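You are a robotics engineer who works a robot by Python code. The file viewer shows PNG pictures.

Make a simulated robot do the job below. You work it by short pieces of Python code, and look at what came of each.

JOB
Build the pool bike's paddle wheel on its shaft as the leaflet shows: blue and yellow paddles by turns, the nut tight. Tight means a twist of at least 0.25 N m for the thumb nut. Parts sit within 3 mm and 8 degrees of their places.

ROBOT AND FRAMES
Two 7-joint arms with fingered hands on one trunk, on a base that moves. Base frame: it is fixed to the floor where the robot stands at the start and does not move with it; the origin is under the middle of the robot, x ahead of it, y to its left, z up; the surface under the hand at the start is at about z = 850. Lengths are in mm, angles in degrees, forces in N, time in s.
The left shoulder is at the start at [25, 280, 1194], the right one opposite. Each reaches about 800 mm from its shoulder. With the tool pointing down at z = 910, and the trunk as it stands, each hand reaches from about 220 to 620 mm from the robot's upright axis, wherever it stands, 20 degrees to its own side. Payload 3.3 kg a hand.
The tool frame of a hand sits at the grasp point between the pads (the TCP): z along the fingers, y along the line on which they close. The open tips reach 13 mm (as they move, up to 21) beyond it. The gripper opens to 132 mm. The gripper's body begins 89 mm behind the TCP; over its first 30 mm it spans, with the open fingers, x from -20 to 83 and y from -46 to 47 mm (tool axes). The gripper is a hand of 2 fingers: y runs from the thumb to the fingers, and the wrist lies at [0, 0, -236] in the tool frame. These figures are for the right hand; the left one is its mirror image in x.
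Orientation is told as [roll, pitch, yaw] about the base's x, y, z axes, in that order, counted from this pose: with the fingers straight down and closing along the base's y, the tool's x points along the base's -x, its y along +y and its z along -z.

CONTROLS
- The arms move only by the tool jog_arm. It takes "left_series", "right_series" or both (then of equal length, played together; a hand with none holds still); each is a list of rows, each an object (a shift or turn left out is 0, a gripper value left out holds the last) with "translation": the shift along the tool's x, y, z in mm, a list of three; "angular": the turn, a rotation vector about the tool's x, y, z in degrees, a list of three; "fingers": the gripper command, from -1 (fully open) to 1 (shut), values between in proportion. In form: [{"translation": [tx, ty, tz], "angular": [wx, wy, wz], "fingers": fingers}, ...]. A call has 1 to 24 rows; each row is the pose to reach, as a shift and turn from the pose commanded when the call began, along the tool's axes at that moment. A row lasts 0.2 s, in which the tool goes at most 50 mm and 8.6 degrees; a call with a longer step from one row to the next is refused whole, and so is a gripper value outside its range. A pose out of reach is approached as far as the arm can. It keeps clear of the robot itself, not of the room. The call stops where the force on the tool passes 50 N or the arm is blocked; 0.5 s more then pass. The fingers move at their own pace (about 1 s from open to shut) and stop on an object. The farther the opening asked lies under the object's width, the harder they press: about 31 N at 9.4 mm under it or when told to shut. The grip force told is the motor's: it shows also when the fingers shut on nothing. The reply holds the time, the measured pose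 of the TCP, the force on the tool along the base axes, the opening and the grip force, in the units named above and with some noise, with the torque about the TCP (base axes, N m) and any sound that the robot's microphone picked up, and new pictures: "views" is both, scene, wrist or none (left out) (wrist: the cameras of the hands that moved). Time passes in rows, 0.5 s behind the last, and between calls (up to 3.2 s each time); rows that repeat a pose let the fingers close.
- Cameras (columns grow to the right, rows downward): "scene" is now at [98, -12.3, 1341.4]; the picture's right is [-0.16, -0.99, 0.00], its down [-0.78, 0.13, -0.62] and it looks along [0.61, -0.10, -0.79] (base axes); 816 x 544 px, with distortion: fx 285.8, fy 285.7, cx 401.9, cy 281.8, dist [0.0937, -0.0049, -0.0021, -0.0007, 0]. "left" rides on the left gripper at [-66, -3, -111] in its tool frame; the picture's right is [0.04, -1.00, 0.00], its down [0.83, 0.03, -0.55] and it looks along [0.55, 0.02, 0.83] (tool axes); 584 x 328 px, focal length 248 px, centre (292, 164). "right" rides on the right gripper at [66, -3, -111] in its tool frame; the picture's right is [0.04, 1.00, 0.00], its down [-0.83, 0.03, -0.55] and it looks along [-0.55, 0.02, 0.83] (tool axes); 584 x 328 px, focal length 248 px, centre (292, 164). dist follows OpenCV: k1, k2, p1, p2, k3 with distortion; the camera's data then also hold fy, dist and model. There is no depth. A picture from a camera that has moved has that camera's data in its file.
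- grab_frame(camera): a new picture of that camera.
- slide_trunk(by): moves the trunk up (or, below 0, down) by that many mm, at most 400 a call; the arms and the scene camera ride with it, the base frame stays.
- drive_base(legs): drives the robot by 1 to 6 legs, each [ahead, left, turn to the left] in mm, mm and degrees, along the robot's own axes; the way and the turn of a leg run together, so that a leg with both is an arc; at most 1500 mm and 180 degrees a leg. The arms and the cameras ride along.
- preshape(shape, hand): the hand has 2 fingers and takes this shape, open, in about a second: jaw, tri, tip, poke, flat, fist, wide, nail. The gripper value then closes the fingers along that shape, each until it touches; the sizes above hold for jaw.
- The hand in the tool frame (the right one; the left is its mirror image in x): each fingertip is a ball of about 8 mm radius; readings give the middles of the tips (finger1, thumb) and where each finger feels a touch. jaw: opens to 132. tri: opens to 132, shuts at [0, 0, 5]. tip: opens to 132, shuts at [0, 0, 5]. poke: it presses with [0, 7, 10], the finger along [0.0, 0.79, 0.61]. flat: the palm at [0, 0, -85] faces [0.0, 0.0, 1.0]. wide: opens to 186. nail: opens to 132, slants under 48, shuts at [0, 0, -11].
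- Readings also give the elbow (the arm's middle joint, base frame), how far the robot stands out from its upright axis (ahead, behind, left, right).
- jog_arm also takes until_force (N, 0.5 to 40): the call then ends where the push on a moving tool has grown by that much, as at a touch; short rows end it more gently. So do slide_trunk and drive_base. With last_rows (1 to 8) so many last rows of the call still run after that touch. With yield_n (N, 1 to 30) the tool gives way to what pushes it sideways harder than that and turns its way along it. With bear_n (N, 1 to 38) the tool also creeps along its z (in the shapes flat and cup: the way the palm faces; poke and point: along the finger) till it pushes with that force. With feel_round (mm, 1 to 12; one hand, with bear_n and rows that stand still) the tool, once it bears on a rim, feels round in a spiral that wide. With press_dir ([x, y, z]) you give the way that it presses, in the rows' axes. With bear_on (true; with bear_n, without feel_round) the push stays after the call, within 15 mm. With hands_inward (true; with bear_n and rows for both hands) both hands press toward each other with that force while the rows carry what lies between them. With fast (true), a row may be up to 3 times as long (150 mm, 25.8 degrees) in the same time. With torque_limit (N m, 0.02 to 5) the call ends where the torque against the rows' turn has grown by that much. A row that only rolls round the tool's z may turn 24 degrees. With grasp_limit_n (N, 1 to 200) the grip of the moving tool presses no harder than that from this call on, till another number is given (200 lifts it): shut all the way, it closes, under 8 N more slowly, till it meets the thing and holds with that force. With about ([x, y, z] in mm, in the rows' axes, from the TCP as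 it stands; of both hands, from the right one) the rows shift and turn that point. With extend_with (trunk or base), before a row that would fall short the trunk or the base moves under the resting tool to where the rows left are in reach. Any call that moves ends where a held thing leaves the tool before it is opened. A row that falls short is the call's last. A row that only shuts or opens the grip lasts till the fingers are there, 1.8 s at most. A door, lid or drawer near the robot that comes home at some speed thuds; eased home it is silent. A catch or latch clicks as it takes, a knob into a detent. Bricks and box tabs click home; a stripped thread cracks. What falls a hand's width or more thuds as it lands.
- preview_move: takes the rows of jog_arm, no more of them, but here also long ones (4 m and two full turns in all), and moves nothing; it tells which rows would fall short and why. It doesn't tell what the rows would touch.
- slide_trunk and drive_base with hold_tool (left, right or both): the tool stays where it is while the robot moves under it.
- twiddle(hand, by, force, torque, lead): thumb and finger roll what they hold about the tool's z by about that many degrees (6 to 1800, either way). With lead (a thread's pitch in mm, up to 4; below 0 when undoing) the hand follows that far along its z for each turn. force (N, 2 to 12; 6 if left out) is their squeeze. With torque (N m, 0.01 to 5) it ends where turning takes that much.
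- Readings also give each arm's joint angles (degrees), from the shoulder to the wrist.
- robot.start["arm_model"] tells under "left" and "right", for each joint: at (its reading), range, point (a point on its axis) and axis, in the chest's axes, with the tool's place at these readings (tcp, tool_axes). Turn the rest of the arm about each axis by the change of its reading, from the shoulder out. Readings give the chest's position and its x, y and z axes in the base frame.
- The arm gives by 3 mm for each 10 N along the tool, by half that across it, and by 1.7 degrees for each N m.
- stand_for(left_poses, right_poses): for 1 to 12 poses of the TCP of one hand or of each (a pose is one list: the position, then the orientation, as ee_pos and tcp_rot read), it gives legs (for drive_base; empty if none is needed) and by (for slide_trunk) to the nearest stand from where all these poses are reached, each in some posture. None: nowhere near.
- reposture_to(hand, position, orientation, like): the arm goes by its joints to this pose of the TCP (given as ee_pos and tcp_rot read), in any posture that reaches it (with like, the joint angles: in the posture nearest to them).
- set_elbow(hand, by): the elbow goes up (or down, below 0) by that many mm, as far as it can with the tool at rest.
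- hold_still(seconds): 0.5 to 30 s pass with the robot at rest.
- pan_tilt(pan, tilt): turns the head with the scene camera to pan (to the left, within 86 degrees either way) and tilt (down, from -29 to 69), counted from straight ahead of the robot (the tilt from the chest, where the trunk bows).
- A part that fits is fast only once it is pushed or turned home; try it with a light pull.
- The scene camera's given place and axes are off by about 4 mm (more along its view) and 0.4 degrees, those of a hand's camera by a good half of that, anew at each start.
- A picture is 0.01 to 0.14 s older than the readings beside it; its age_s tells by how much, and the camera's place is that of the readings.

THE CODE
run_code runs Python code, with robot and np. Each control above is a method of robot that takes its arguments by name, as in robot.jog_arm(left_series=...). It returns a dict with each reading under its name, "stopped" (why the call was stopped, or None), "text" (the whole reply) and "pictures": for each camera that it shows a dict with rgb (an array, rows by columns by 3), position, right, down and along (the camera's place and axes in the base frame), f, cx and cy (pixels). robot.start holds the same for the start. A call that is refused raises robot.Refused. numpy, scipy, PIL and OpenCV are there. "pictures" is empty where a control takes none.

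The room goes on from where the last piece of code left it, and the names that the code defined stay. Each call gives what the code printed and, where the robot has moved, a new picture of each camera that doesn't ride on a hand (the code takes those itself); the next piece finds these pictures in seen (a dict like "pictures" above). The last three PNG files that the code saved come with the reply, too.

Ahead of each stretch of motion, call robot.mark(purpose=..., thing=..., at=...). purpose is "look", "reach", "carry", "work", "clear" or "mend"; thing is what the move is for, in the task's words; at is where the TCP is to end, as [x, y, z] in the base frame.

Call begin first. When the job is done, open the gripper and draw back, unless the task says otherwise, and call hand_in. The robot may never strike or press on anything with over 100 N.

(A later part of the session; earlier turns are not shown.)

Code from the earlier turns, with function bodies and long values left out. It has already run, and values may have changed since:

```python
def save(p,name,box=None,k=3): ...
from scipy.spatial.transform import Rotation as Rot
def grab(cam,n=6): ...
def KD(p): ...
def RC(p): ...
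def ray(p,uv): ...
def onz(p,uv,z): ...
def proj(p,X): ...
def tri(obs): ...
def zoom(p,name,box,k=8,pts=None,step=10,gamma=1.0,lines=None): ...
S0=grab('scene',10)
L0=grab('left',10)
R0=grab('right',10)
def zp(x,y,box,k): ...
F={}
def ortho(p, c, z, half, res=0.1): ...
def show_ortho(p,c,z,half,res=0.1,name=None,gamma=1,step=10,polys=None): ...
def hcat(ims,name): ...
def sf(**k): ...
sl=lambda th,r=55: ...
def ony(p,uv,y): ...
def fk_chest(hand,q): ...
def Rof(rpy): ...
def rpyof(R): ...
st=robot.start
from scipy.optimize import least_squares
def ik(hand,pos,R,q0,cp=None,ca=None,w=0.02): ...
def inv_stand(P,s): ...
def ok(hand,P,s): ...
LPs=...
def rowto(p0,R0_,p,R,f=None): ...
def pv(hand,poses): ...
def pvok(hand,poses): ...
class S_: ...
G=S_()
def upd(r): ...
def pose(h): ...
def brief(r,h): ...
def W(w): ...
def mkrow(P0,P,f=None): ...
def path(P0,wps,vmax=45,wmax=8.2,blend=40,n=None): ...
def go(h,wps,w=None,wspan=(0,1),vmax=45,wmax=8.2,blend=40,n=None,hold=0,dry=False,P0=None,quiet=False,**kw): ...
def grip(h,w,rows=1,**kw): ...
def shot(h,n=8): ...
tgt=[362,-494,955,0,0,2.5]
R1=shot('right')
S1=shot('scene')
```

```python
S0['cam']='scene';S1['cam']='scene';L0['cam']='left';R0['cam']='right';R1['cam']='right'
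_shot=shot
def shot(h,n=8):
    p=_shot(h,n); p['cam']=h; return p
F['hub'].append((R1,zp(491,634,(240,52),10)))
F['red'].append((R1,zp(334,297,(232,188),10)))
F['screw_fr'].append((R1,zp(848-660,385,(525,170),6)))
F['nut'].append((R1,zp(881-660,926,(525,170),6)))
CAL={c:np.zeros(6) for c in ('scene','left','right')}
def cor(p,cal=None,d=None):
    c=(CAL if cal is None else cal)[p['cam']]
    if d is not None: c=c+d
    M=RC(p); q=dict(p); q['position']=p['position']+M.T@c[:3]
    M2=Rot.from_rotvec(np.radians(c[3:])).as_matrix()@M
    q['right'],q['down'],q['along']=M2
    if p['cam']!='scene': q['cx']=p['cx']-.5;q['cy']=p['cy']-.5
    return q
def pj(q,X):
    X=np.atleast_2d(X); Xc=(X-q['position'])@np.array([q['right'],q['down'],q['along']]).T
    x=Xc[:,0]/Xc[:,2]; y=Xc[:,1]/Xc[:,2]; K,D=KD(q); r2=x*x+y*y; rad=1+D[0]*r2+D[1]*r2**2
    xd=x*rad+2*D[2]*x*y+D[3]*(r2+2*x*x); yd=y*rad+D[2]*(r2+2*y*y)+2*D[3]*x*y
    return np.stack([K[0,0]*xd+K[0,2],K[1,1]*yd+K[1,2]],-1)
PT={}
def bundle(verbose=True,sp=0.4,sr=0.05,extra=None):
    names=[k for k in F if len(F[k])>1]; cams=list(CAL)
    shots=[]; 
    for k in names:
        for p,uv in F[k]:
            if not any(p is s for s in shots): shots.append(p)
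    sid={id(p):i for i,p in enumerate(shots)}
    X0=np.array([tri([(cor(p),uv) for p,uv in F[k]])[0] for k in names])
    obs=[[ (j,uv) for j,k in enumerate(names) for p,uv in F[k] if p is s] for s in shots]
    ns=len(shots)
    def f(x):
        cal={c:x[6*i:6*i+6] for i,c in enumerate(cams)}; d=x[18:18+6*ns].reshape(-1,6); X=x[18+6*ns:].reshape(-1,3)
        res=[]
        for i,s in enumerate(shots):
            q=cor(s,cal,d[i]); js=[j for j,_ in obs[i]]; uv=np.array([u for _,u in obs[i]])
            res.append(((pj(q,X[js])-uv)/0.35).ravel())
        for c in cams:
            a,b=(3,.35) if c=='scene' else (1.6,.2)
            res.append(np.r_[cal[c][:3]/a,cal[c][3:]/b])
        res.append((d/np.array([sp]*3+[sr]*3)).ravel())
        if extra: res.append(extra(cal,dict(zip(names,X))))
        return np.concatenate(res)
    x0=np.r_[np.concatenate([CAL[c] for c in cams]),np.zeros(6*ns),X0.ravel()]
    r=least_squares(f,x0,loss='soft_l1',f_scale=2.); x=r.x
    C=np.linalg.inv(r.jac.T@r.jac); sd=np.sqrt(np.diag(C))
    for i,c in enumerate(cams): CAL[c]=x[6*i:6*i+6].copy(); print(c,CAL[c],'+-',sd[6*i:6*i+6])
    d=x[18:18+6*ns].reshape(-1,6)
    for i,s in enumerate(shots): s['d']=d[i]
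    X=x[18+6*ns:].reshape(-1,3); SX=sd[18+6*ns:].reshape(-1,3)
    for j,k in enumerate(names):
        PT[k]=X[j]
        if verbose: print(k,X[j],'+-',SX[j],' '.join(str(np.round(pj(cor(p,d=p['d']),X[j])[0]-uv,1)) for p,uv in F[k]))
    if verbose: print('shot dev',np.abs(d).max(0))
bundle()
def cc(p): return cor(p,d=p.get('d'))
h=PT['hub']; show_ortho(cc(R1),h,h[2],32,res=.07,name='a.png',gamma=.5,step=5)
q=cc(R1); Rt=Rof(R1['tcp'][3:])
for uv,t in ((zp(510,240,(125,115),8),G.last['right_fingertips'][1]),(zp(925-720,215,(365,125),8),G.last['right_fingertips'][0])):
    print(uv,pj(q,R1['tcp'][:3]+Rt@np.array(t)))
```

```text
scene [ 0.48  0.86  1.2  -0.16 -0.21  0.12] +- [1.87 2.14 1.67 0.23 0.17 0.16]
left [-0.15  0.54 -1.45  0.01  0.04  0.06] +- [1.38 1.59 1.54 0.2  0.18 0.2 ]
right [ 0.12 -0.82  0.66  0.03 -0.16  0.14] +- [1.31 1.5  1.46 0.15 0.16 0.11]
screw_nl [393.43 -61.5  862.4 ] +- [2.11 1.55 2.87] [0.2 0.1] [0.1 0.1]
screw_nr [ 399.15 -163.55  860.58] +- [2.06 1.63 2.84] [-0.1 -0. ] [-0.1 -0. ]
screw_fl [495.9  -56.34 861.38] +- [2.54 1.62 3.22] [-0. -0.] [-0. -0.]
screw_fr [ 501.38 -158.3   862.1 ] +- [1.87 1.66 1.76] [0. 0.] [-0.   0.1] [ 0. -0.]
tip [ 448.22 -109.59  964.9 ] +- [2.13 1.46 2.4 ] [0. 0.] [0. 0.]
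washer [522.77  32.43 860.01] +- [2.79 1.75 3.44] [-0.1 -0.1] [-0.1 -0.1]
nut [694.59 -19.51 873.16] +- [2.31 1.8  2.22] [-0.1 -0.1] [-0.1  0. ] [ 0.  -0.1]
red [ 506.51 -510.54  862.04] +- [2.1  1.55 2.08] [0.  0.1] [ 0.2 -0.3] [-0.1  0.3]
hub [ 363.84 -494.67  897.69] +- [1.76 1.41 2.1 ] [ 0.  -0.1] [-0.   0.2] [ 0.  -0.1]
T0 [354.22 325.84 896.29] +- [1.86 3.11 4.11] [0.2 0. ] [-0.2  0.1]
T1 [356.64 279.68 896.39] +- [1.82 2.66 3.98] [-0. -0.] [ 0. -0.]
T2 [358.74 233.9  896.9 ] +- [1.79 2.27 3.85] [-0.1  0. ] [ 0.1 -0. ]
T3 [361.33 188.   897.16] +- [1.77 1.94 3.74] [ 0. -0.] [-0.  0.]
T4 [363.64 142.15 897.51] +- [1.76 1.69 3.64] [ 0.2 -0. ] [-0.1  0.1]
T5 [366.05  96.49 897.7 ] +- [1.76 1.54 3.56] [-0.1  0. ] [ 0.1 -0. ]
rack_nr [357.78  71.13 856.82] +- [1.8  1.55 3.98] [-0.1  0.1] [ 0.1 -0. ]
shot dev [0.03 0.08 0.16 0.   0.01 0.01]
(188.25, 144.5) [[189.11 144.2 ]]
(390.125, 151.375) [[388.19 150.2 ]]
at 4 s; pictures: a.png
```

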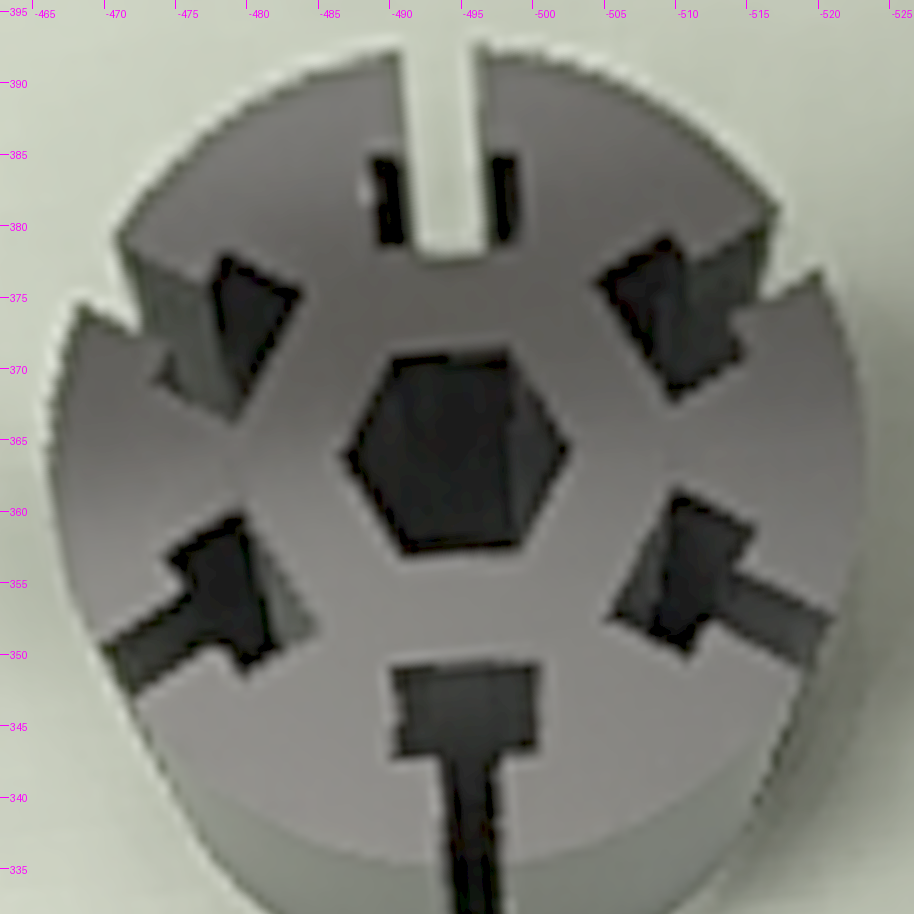

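```python
MNT={'right':[],'left':[]}
for p,h in ((R0,'right'),(L0,'left')): p['tcp']=np.r_[st[h+'_ee_pos'],st[h+'_tcp_rot']]
def addm(p):
    Rt=Rof(p['tcp'][3:]); MNT[p['cam']].append((Rt.T@(p['position']-p['tcp'][:3]),RC(p)@Rt))
for p in (R0,R1,L0): addm(p)
def mount(h):
    t=np.array([66.,-3,-111]) if h=='right' else np.array([-66.,-3,-111])
    ts=[m[0] for m in MNT[h]]; n=len(ts)
    t=t+np.clip((np.mean(ts,0)-t)*n/(n+8),-.5,.5)
    return t,Rot.from_matrix([m[1] for m in MNT[h]]).mean().as_matrix()
def tcp_from_cam(p):
    t,M=mount(p['cam']); Rt=RC(p).T@M; e=rpyof(Rt); y=G.yaw[p['cam']]; e[2]=y+(e[2]-y+180)%360-180
    return np.r_[p['position']-Rt@t,e]
def shot(h,n=8):
    p=grab(h,n); p['cam']=h
    if h!='scene':
        p['tcp']=pose(h); addm(p); p['tcpc']=tcp_from_cam(p); p['tips']=G.last[h+'_fingertips']; print('tcp read',p['tcp'],'by cam',p['tcpc'])
    return p
def cur(h):
    p=robot.grab_frame(camera=h)['pictures'][h]; p=dict(p); p['cam']=h; p['tcp']=pose(h); addm(p); return tcp_from_cam(p)
tgt=[363.8,-494.6,886,0,0,2.3]
robot.mark(purpose='reach',thing='hub',at=tgt[:3])
go('right',[tgt],w=74,vmax=25,P0=cur('right'))
R2=shot('right'); save(R2,'a.png',k=2)
```

```text
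right t 5.1 pos [362.8, -495.1, 884.9] rot [-0.1, 0.1, 2.2] F [0.2, 0.0, 0.1] T [0.01, -0.02, 0.01] w 74.0 gf 0.1 stopped None
   | right joints allow a turn about the tool's z of: [150.0, -200.0]
tcp read [ 362.8 -495.1  884.9   -0.1    0.1    2.2] by cam [ 363.53 -494.62  886.28   -0.03    0.12    2.26]
at 5 s; pictures: scene, a.png
```

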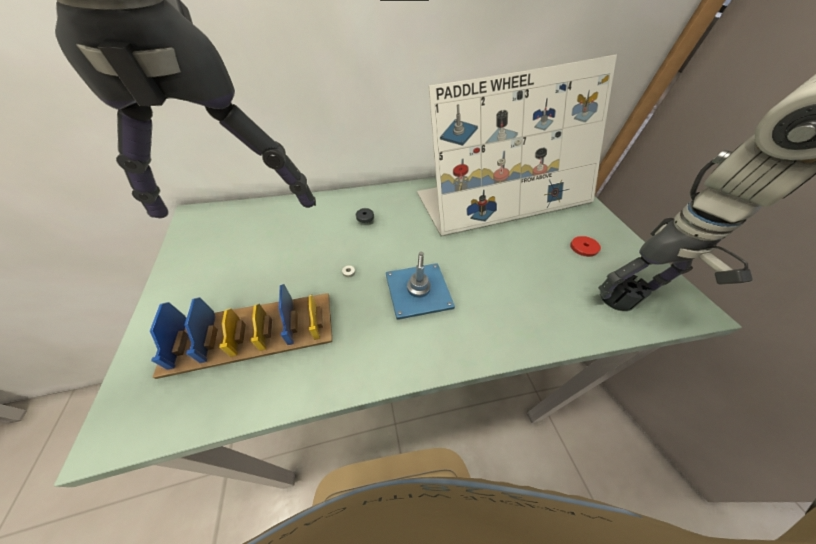

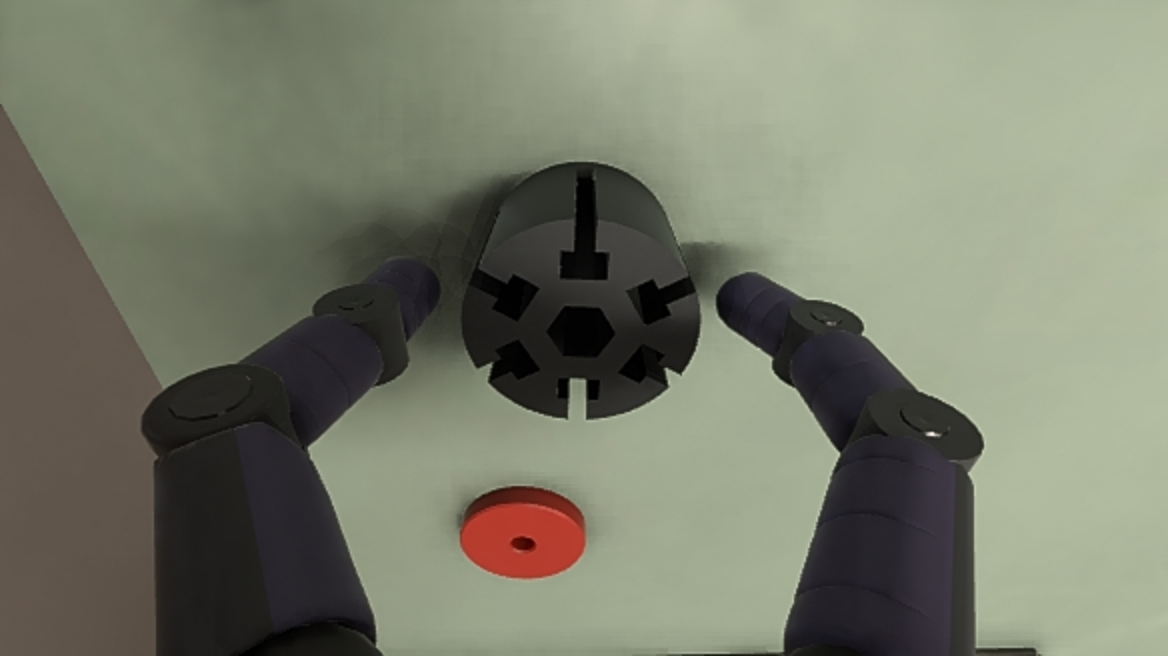

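```python
from scipy.ndimage import map_coordinates, gaussian_filter
def rz(a):
    a=np.radians(a); return np.array([[np.cos(a),-np.sin(a),0],[np.sin(a),np.cos(a),0],[0,0,1]])
HB=dict(R=28.5,af=7.0,r0=14.6,r1=21.0,hw=5.15,nw=2.1)
def hub_segs(H=None,hexa=True,ks=range(6)):
    H=HB if H is None else H; segs=[]
    for k in ks:
        M=rz(60*k); ro=np.sqrt(H['R']**2-H['nw']**2)
        L=[(ro,H['nw']),(H['r1'],H['nw']),(H['r1'],H['hw']),(H['r0'],H['hw']),(H['r0'],-H['hw']),(H['r1'],-H['hw']),(H['r1'],-H['nw']),(ro,-H['nw'])]
        P=[M@np.array([a,b,0]) for a,b in L]; segs+=list(zip(P[:-1],P[1:]))
        e=H['af']*np.tan(np.pi/6)
        if hexa: segs.append((M@np.array([H['af'],e,0]),M@np.array([H['af'],-e,0])))
        an=np.radians(np.linspace(7,53,7)); P=[M@np.array([H['R']*np.cos(a),H['R']*np.sin(a),0]) for a in an]; segs+=list(zip(P[:-1],P[1:]))
    return np.array(segs)
def samp(segs,cnt):
    P=[];T=[]
    for (a,b),n in zip(segs,cnt):
        for t in (np.arange(n)+.5)/n*.7+.15: P.append(a+(b-a)*t);T.append((b-a)/np.linalg.norm(b-a))
    return np.array(P),np.array(T)
def edgeimg(p,g=.5):
    return [gaussian_filter((p['rgb'][...,c]/255.)**g,.5) for c in range(3)]
def efit(views,model,x0,sig,rng=(3,2,1.5,1.2),ds=1.2,thr=0.012,mask=None,verbose=True):
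    """views: corrected pictures; model(x,i)->segments in base frame; sig: prior sigmas"""
    x=np.array(x0,float); x0=x.copy(); sig=np.array(sig,float); ims=[edgeimg(v) for v in views]
    cnts=[np.maximum(1,(np.linalg.norm(np.diff(model(x,i),axis=1)[:,0],axis=1)/ds).round().astype(int)) for i in range(len(views))]
    for r in rng:
        data=[]
        for i,v in enumerate(views):
            P,T=samp(model(x,i),cnts[i]); u=pj(v,P); t=pj(v,P+T*.1)-u; t/=np.linalg.norm(t,axis=1)[:,None]+1e-9; n=np.stack([-t[:,1],t[:,0]],1)
            s=np.arange(-r,r+.01,.1); U=u[:,None]+s[None,:,None]*n[:,None]
            g=np.sqrt(sum((map_coordinates(c,[(U+.5*n[:,None])[...,1],(U+.5*n[:,None])[...,0]],order=3,mode='nearest')-map_coordinates(c,[(U-.5*n[:,None])[...,1],(U-.5*n[:,None])[...,0]],order=3,mode='nearest'))**2 for c in ims[i])/3)
            j=(g*np.exp(-s**2/(2*(1.2*r)**2))).argmax(1)
            for _ in range(6):
                jl=np.clip(j-1,0,len(s)-1);jr=np.clip(j+1,0,len(s)-1);ar=np.arange(len(j))
                j=np.where(g[ar,jl]>g[ar,j],jl,np.where(g[ar,jr]>g[ar,j],jr,j))
            gm=g[np.arange(len(j)),j]; H_,W_=v['rgb'].shape[:2]
            okk=(gm>thr)&(j>0)&(j<len(s)-1)&(u[:,0]>1)&(u[:,0]<W_-2)&(u[:,1]>1)&(u[:,1]<H_-2)
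            if mask is not None: okk&=mask(i,u,P)
            data.append((okk,u+s[j][:,None]*n,n,np.minimum(1,gm/0.06)))
        def f(x):
            res=[]
            for i,v in enumerate(views):
                okk,e,n,w=data[i]; P,_=samp(model(x,i),cnts[i]); res.append((((pj(v,P)-e)*n).sum(1)*w)[okk]/0.3)
            res.append((x-x0)/sig); return np.concatenate(res)
        o=least_squares(f,x,loss='cauchy',f_scale=1.5); x=o.x
    if verbose:
        sd=np.sqrt(np.diag(np.linalg.pinv(o.jac.T@o.jac))); print('fit',x,'+-',sd,'n',[int(d[0].sum()) for d in data],'med px',round(float(np.median(np.abs(o.fun[:-len(x)]))*.3),2))
    return x
def place(segs,x):
    M=Rot.from_euler('xyz',x[3:6],degrees=True).as_matrix(); return segs@M.T+x[:3]
def overlay(q,segs,name=None,k=6,pad=12,gamma=.55,box=None):
    U=pj(q,segs.reshape(-1,3)); H_,W_=q['rgb'].shape[:2]
    if box is None: box=(int(max(0,U[:,0].min()-pad)),int(max(0,U[:,1].min()-pad)),int(min(W_,U[:,0].max()+pad)),int(min(H_,U[:,1].max()+pad)))
    return zoom(q,name,box,k,gamma=gamma,lines=U.reshape(-1,2,2))
keys=list(HB)
m=lambda x,i: place(hub_segs(dict(zip(keys,x[6:]))),x)
x=efit([cc(R1),cc(R2)],m,[363.8,-494.6,897.7,0,0,2.3]+[HB[k] for k in keys],[3,3,5,.3,.3,3]+[1]*6)
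HUBX=x; HB=dict(zip(keys,x[6:])); print(HB)
hcat([overlay(cc(R1),m(x,0)),overlay(cc(R2),m(x,0))],'a.png')
```

```text
fit [ 363.47 -494.92  898.99   -0.14    0.11    2.44   28.4     7.07   14.34   20.9     5.2     2.23] +- [0.07 0.02 0.11 0.1  0.1  0.05 0.04 0.03 0.03 0.04 0.02 0.02] n [360, 365] med px 0.2
{'R': np.float64(28.403940475587508), 'af': np.float64(7.072733815395252), 'r0': np.float64(14.34192680916238), 'r1': np.float64(20.897426041042863), 'hw': np.float64(5.1970666388582405), 'nw': np.float64(2.2255167033207592)}
at 5 s; pictures: a.png
```

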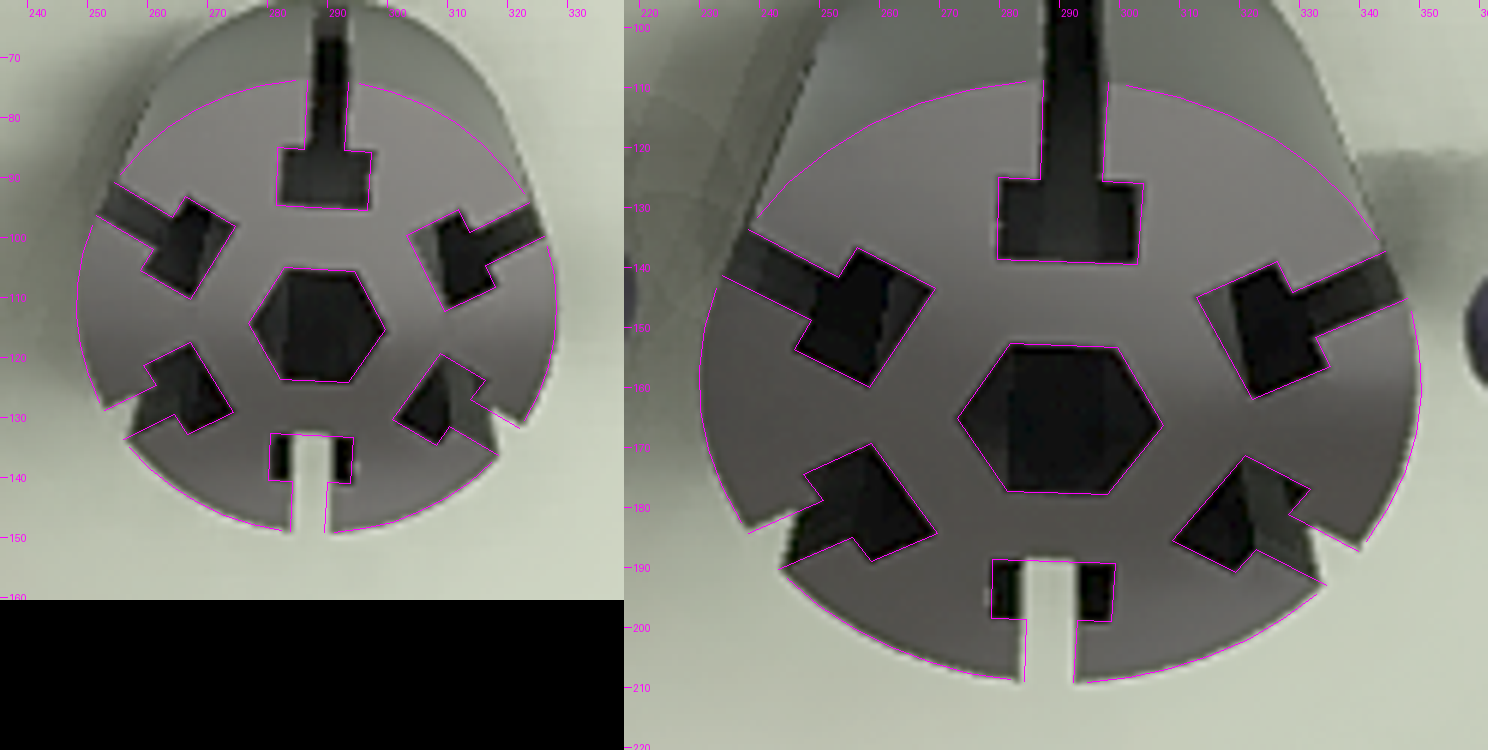

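```python
robot.mark(purpose='reach',thing='hub',at=[363.5,-494.6,886])
r=grip('right',44)
R3=shot('right')
m=lambda x,i: place(hub_segs(),x)
x=efit([cc(R3)],m,HUBX[:6],[3,3,1,3,3,3])
def in_tool(p,x):
    T=p['tcpc']; Rt=Rof(T[3:]); return Rt.T@(x[:3]-T[:3]), Rt.T@Rot.from_euler('xyz',x[3:6],degrees=True).as_matrix()
def from_tool(T,rel):
    Rt=Rof(T[3:]); e=Rot.from_matrix(Rt@rel[1]).as_euler('xyz',degrees=True); return np.r_[T[:3]+Rt@rel[0],e]
rel=in_tool(R3,x); print(rel[0])
if 52<r['right_grip_width']<60:
    tgt=[392,-152,1018,0,0,32.7]
    robot.mark(purpose='carry',thing='hub',at=tgt[:3])
    go('right',[[363.5,-494.6,990,0,0,2.3],[375,-330,1020,0,0,20],tgt],blend=[50,60],P0=R3['tcpc'])
    R4=shot('right'); save(R4,'a.png',k=2)
    x=efit([cc(R4)],m,from_tool(R4['tcpc'],rel),[3,3,1,3,3,3]); rel=in_tool(R4,x); print(rel[0])
```

```text
right t 6.4 pos [362.6, -495.1, 884.7] rot [-0.1, 0.1, 2.2] F [-0.3, 0.2, 0.2] T [0.0, -0.01, -0.02] w 51.9 gf 27.2 stopped None
   | right joints allow a turn about the tool's z of: [150.0, -200.0]
tcp read [ 362.6 -495.1  884.7   -0.1    0.1    2.2] by cam [ 363.39 -494.77  885.89   -0.04    0.1     2.24]
fit [ 364.   -494.64  898.99   -0.44    0.56    2.33] +- [0.06 0.02 0.08 0.11 0.1  0.06] n [355] med px 0.1
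[ -0.59   0.1  -13.1 ]
at 6 s; pictures: scene
```

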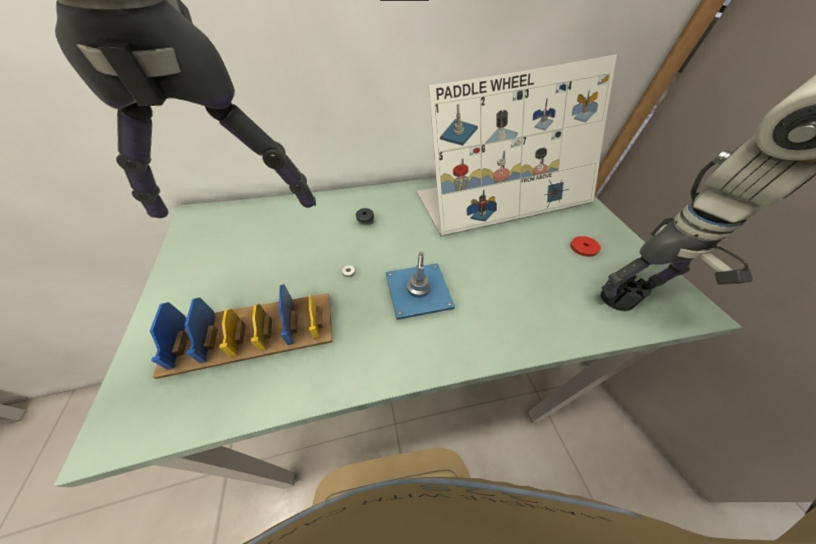

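```python
print(G.last['right_fingertips']); print(r['text'])
save(R3,'b.png',k=2)
tgt=[392,-152,1018,0,0,32.7]
robot.mark(purpose='carry',thing='hub',at=tgt[:3])
go('right',[[363.5,-494.6,990,0,0,2.3],[375,-330,1020,0,0,20],tgt],blend=[50,60],P0=R3['tcpc'])
R4=shot('right'); save(R4,'a.png',k=2)
x=efit([cc(R4)],m,from_tool(R4['tcpc'],rel),[3,3,1,3,3,3]); rel=in_tool(R4,x); print(rel[0])
```

```text
[[0.7, 34.5, 4.8], [-0.5, -33.6, 4.1]]
clock: 6.4
left_ee_pos: [392.3, 119.0, 1140.7]
left_tcp_rot: [0.1, 0.1, 0.0]
left_wrist_force: [0.9, 0.4, -0.7]
left_mean force: [0.16, -0.05, 0.06]
left_torque: [0.02, 0.02, 0.03]
left_grip_width: 132.1
left_grasp_force: 0.1
left_shape: jaw
left_fingertips: [[-0.3, 74.5, 5.0], [0.6, -74.5, 5.0]]
left_joint angles: [141.7, 1.2, -116.0, 75.3, -83.8, 54.1, -115.0]
left_elbow: [221.1, 261.3, 1412.9]
right_ee_pos: [362.6, -495.1, 884.7]
right_tcp_rot: [-0.1, 0.1, 2.2]
right_wrist_force: [-0.3, 0.2, 0.2]
right_mean force: [-0.17, 0.06, -0.11]
right_torque: [0.0, -0.01, -0.02]
right_grip_width: 51.9
right_grasp_force: 27.2
right_shape: jaw
right_fingertips: [[0.7, 34.5, 4.8], [-0.5, -33.6, 4.1]]
right_touch: [[0.0, 28.9, 5.3], [-0.4, -27.5, 4.3]]
right_joint angles: [121.3, 62.6, -135.2, 93.3, -71.0, 12.0, 25.2]
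right_elbow: [166.8, -527.1, 1250.9]
right joints allow a turn about the tool's z of: [150.0, -200.0]
trunk travel left (down, up): [-475.0, 286.0]
robot x, y, heading: [-1.2, 0.5, 0.1]
stands out: [484.0, 280.0, 340.0, 602.0]
chest position: [8.8, -2.8, 1191.0]
chest axes: [[0.9996, 0.0001, -0.0295], [0.0, 1.0, 0.002], [0.0295, -0.002, 0.9996]]
head pan, tilt: [-9.4, 51.8]
right t 9.2 pos [393.9, -154.6, 1020.6] rot [-0.2, -0.1, 32.6] F [-0.8, -0.4, -1.2] T [0.01, 0.02, 0.0] w 51.8 gf 25.8 stopped None
   | right joints allow a turn about the tool's z of: [120.0, -230.0]
tcp read [ 393.9 -154.6 1020.6   -0.2   -0.1   32.6] by cam [ 392.5  -154.51 1019.85   -0.17    0.01   32.65]
fit [ 393.34 -153.81 1032.8    -0.52    0.86   32.73] +- [0.05 0.03 0.08 0.1  0.1  0.06] n [349] med px 0.11
[ -1.08   0.11 -12.96]
at 9 s; pictures: scene, b.png, a.png
```

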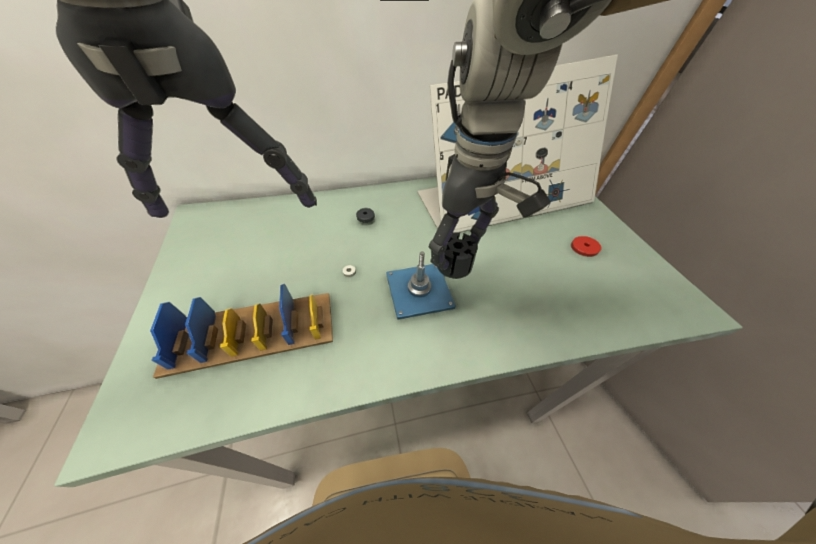

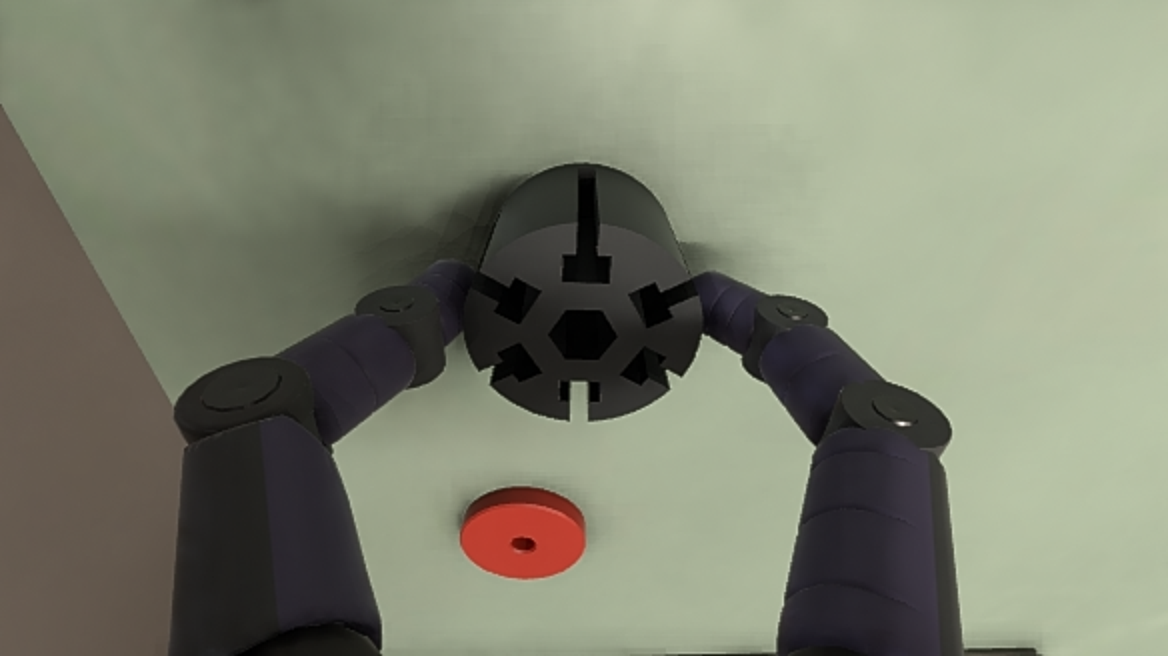

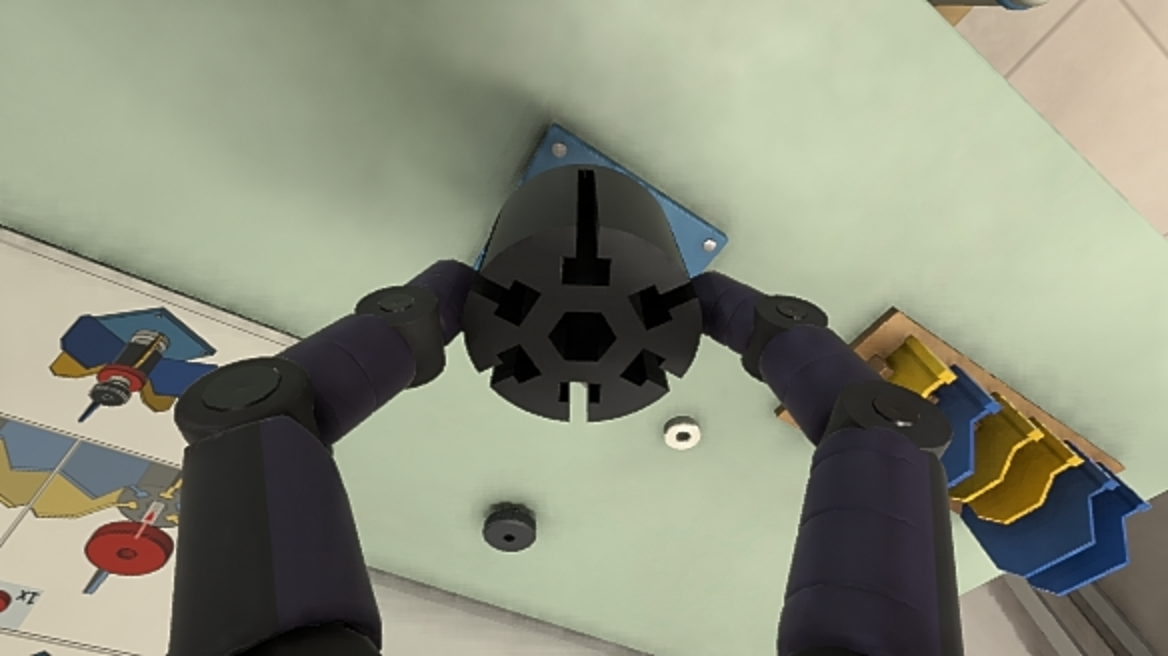

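```python
S4=shot('scene'); L4=shot('left')
hcat([zoom(R4,None,(268,55,298,85),10),zoom(R4,None,(340,108,370,138),10),zoom(R4,None,(326,202,356,232),10),zoom(R4,None,(238,246,272,280),10)],'a.png')
hcat([zoom(R4,None,(425,148,584,305),6),zoom(L4,None,(400,0,540,60),5)],'b.png')
zoom(S4,'c.png',(380,220,490,325),10,gamma=.6)
```

```text
tcp read [ 391.1  119.4 1139.8    0.1    0.1    0. ] by cam [ 390.05  120.56 1141.06    0.09    0.16   -0.02]
at 9 s; pictures: a.png, b.png, c.png
```

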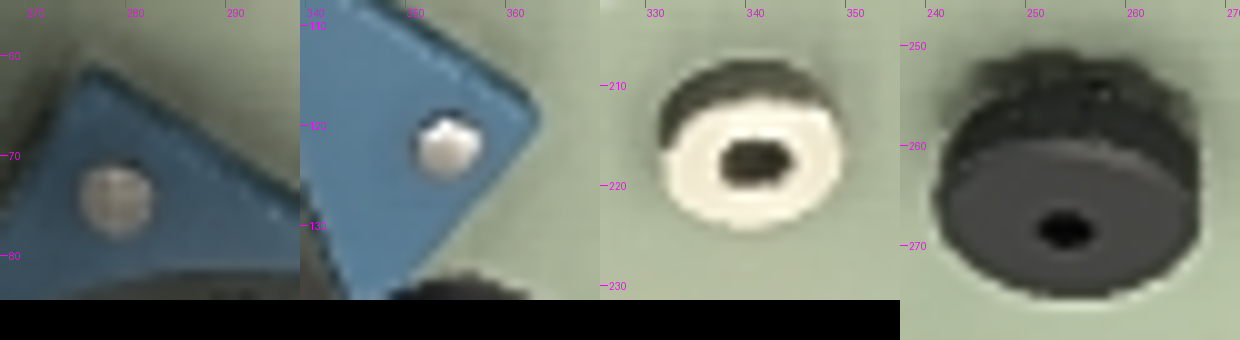

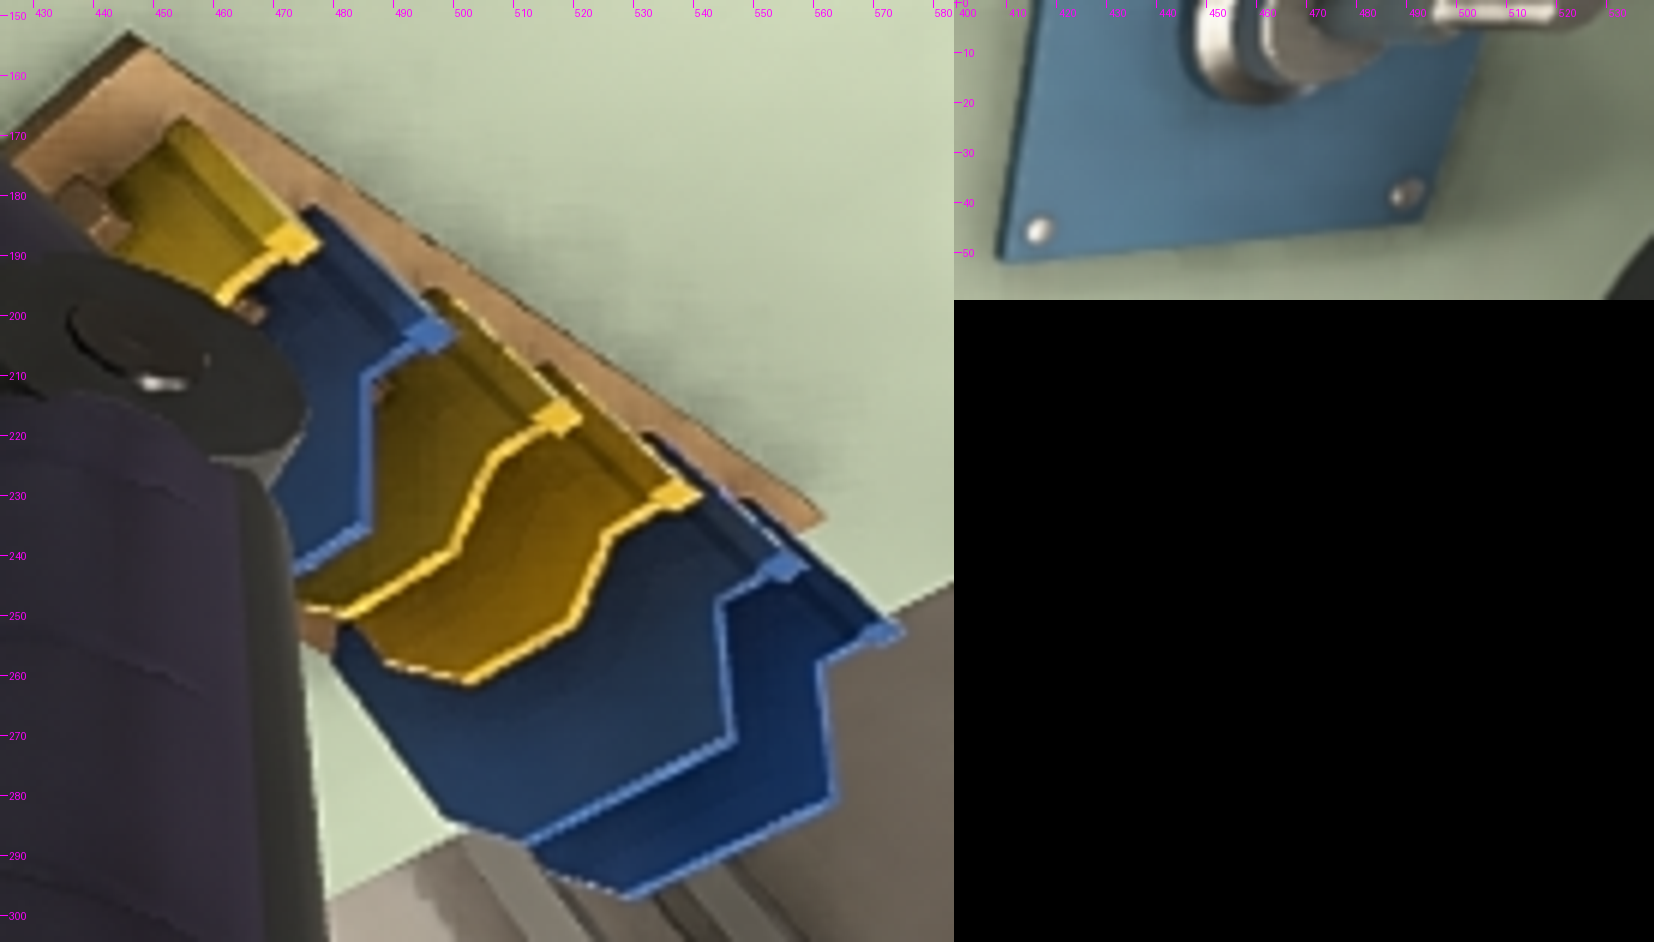

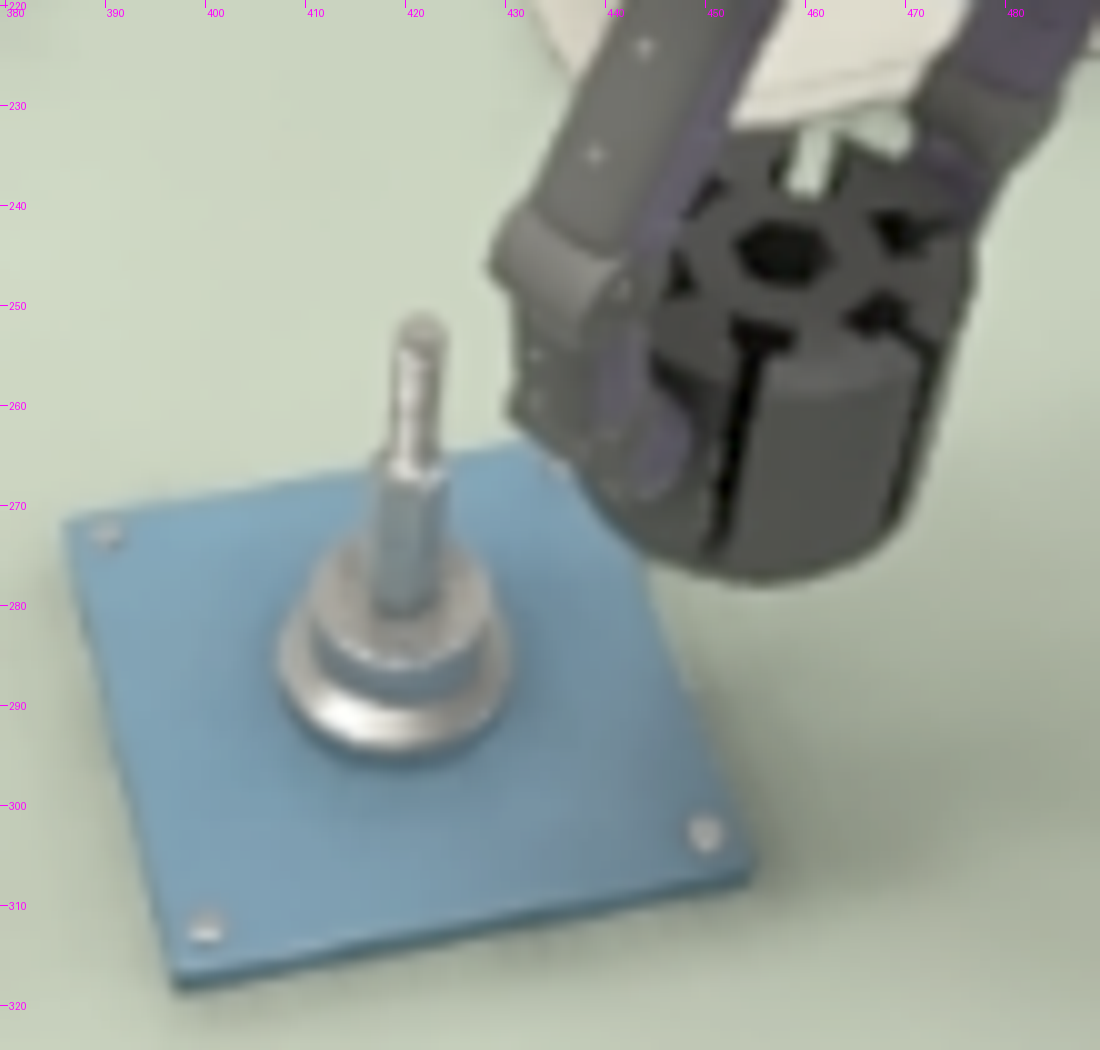

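```python
F['screw_nr']+=[(R4,zp(116,200,(268,55),10)),(L4,zp(1407-954,194,(400,0),5)),(S4,zp(706,833,(380,220),10))]
F['screw_nl']+=[(R4,zp(449-300,148,(340,108),10)),(L4,zp(1040-954,231,(400,0),5)),(S4,zp(206,927,(380,220),10))]
F['screw_fl']+=[(S4,zp(106,534,(380,220),10))]
F['washer']+=[(R4,zp(755-600,163,(326,202),10))]
F['nut']+=[(R4,zp(1065-900,230,(238,246),10))]
for i,a in zip((5,4,3,2,1,0),((296,244),(431,334),(559,417),(677,495),(783,567),(880,632))): F['T%d'%i].append((R4,zp(*a,(425,148),6)))
F['rack_nr'].append((R4,zp(143,46,(425,148),6)))
F['hubheld']=[(R4,tuple(pj(cc(R4),x[:3])[0])),(S4,zp(783,253,(380,220),10))]
F['hub']=F['hub'][:2]+[(p,tuple(pj(cc(p),HUBX[:3])[0])) for p in (R1,R2)]
def extra(cal,X):
    s=np.array([X[k] for k in ('screw_nl','screw_nr','screw_fr','screw_fl')]); c=s.mean(0)
    t=np.array([X['T%d'%i][2] for i in range(6)])
    d=np.linalg.norm(s-c,axis=1)
    return np.r_[(s[:,2]-c[2])/.15,(d-d.mean())/.15,(t-t.mean())/.3,(X['tip'][:2]-c[:2])/.2]
bundle(extra=extra)
SH=np.mean([PT[k] for k in ('screw_nl','screw_nr','screw_fr','screw_fl')],0)
d=PT['screw_fl']+PT['screw_fr']-PT['screw_nl']-PT['screw_nr']; e=PT['screw_fl']-PT['screw_fr']+PT['screw_nl']-PT['screw_nr']
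print(SH,np.degrees(np.arctan2(d[1],d[0])),np.degrees(np.arctan2(e[1],e[0]))-90)
def circ(c,R,z,a0=0,a1=360,n=24):
    a=np.radians(np.linspace(a0,a1,n+1)); P=np.stack([c[0]+R*np.cos(a),c[1]+R*np.sin(a),np.full(n+1,float(z))],1); return np.stack([P[:-1],P[1:]],1)
def shaft(zc,zh,zt,yaw,af=6.5):
    Rv=af/np.cos(np.pi/6); s=[circ(SH,Rv,zc,yaw,yaw+360,6),circ(SH,Rv,zh,yaw,yaw+360,6),circ(SH,4,zt),circ(SH,16,zc)]
    s.append(np.stack([s[0][:,0],s[1][:,0]],1)); return np.concatenate(s)
sg=shaft(888,930,PT['tip'][2],3)
hcat([overlay(cc(S4),sg,k=14,pad=6,gamma=.8),overlay(cc(R0),sg,k=14,pad=6,gamma=.8),zoom(R0,None,(286,66,320,112),14)],'a.png')
```

```text
scene [ 1.01 -1.01  2.66 -0.06 -0.16  0.  ] +- [1.53 1.64 1.51 0.16 0.15 0.11]
left [ 0.01  0.17 -3.33 -0.11 -0.07  0.12] +- [1.22 1.26 1.68 0.18 0.14 0.13]
right [ 0.54 -0.33  2.07  0.08 -0.14  0.15] +- [1.01 1.16 1.37 0.12 0.1  0.09]
screw_nl [395.05 -61.61 861.42] +- [1.11 1.02 1.64] [0.1 0.4] [0.1 0.1] [0.1 0.1] [ 0.2 -0.1] [ 0. -0.]
screw_nr [ 400.46 -163.67  861.42] +- [1.08 1.02 1.64] [ 0.  -0.2] [-0.2  0. ] [ 0.2 -0.1] [-0.  0.] [-0.1  0. ]
screw_fl [497.35 -56.26 861.43] +- [1.24 1.11 1.64] [-0.2  0. ] [0.1 0.1] [-0.  0.]
screw_fr [ 502.74 -158.26  861.45] +- [1.18 1.12 1.63] [-0.1  0.2] [0. 0.] [-0. -0.]
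tip [ 448.91 -109.9   965.85] +- [1.12 1.04 1.73] [ 0.1 -0. ] [-0.1 -0.1]
washer [524.21  32.09 859.51] +- [1.46 1.37 2.21] [-0.1  0.2] [-0.2 -0.1] [-0.   0.2]
nut [695.73 -19.77 872.77] +- [1.58 1.41 1.88] [-0.2  0. ] [-0.2 -0. ] [ 0. -0.] [-0.1  0. ]
red [ 507.61 -510.18  861.6 ] +- [1.66 1.23 1.9 ] [ 0. -0.] [ 0.3 -0.4] [-0.1  0.2]
hub [ 365.21 -494.45  897.13] +- [1.29 1.04 1.78] [ 0.  -0.2] [-0.   0.2] [ 0.1 -0.1] [-0. -0.]
T0 [356.08 324.68 898.19] +- [1.39 1.87 1.86] [ 0.2 -0.2] [-0.2  0. ] [ 0.2 -0.1]
T1 [358.32 278.75 898.32] +- [1.34 1.67 1.84] [-0.2 -0.1] [0.  0.1] [-0.1 -0.2]
T2 [360.41 233.23 898.31] +- [1.3  1.51 1.83] [-0.2 -0. ] [0.1 0. ] [-0.1 -0.1]
T3 [362.94 187.4  898.24] +- [1.26 1.36 1.82] [0. 0.] [0.  0.1] [-0.   0.1]
T4 [365.41 141.6  898.23] +- [1.22 1.25 1.81] [ 0.2 -0.1] [-0.1 -0. ] [0.1 0.1]
T5 [367.66  96.09 898.35] +- [1.18 1.16 1.79] [-0.1  0.1] [-0.   0.1] [-0.2 -0. ]
rack_nr [359.69  70.66 857.39] +- [1.2  1.16 1.87] [-0.  -0.1] [ 0.  -0.1] [ 0.1 -0.1]
hubheld [ 395.73 -151.32 1029.2 ] +- [1.18 1.05 1.72] [-0.   0.1] [0.1 0.2]
shot dev [0.27 0.19 0.23 0.02 0.02 0.01]
[ 448.9  -109.95  861.43] 3.0112967234489827 3.0316491181525578
at 9 s; pictures: a.png
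```

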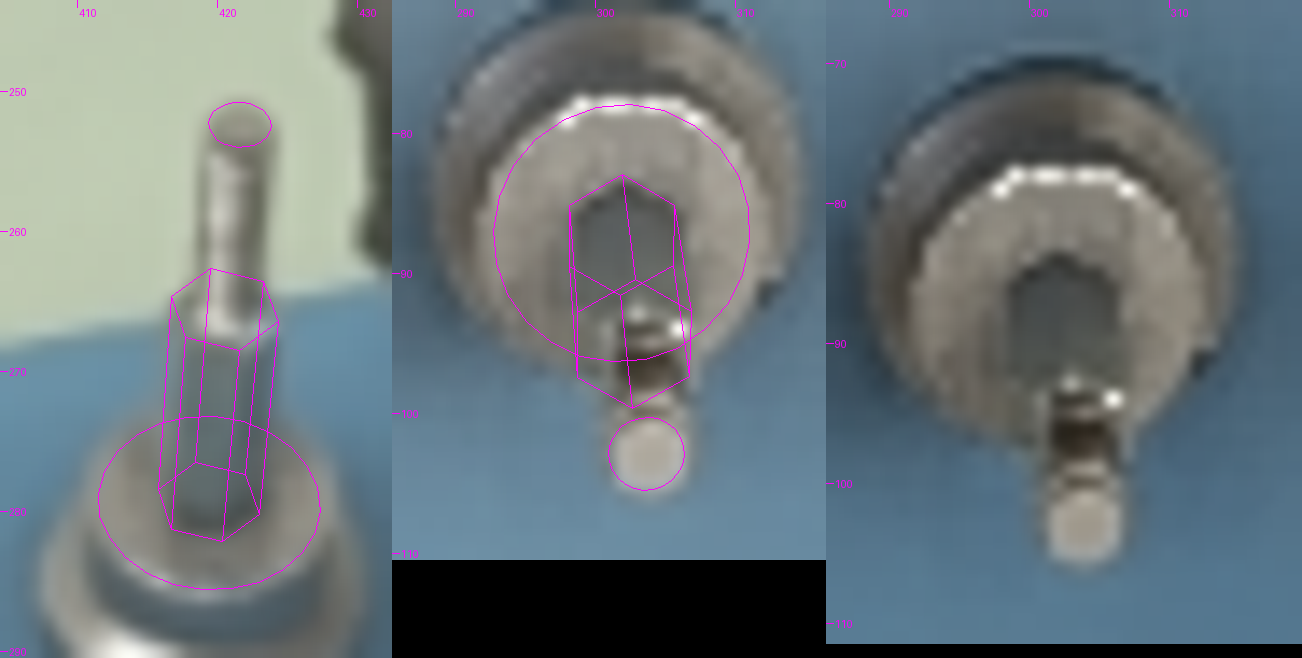

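```python
def hubfull(x,Hh,facing):
    s=hub_segs(); b=circ((0,0),HB['R'],-Hh,facing-60,facing-6,6); b2=circ((0,0),HB['R'],-Hh,facing+6,facing+60,6)
    return place(np.concatenate([s,b,b2]),x)
x=efit([cc(R1),cc(R2)],lambda x,i:hubfull(x,x[6],180),[365,-494.5,897.3,0,0,2.4,46],[3,3,5,.3,.3,3,5]); HH=x[6]
x4=efit([cc(R4)],lambda x,i:hubfull(x,HH,180),from_tool(R4['tcpc'],rel)+[1,0,-1,0,0,0],[3,3,3,3,3,3]); rel=in_tool(R4,x4); print(rel[0])
def tool_for(xo,rel,yawnear):
    Ro=Rot.from_euler('xyz',xo[3:6],degrees=True).as_matrix(); Rt=Ro@rel[1].T; e=rpyof(Rt); e[2]=yawnear+(e[2]-yawnear+180)%360-180
    return np.r_[np.array(xo[:3])-Rt@rel[0],e]
tgt=tool_for([SH[0],SH[1],966+HH+7,0,0,33.0],rel,33); print(tgt)
robot.mark(purpose='carry',thing='hub',at=list(tgt[:3]))
go('right',[tgt],vmax=30,P0=R4['tcpc'])
R5=shot('right');S5=shot('scene'); save(R5,'a.png',k=2)
x5=efit([cc(R5)],lambda x,i:hubfull(x,HH,180),from_tool(R5['tcpc'],rel),[3,3,3,3,3,3]); rel=in_tool(R5,x5); print(rel[0])
zoom(S5,'c.png',(380,215,490,325),9,gamma=.6)
```

```text
fit [ 364.9  -494.5   897.69   -0.08   -0.2     2.46   44.47] +- [0.04 0.01 0.06 0.06 0.08 0.04 0.32] n [398, 402] med px 0.2
fit [ 394.15 -152.4  1031.89   -0.6     0.57   32.73] +- [0.03 0.02 0.05 0.07 0.05 0.05] n [397] med px 0.1
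[ -2.53   0.85 -12.05]
[ 447.29 -111.9  1005.39    0.44   -0.56   32.91]
right t 11.1 pos [447.8, -111.2, 1005.9] rot [0.5, -0.8, 32.7] F [0.8, -1.0, -1.3] T [0.01, -0.04, -0.05] w 51.8 gf 25.8 stopped None
   | right joints allow a turn about the tool's z of: [140.0, -230.0]
tcp read [ 447.8 -111.2 1005.9    0.5   -0.8   32.7] by cam [ 447.64 -110.42 1004.33    0.43   -0.72   32.68]
fit [ 449.35 -108.76 1016.16    0.05   -0.08   32.75] +- [0.03 0.02 0.05 0.07 0.05 0.05] n [398] med px 0.1
[ -2.48   0.56 -11.8 ]
at 11 s; pictures: scene, a.png, c.png
```

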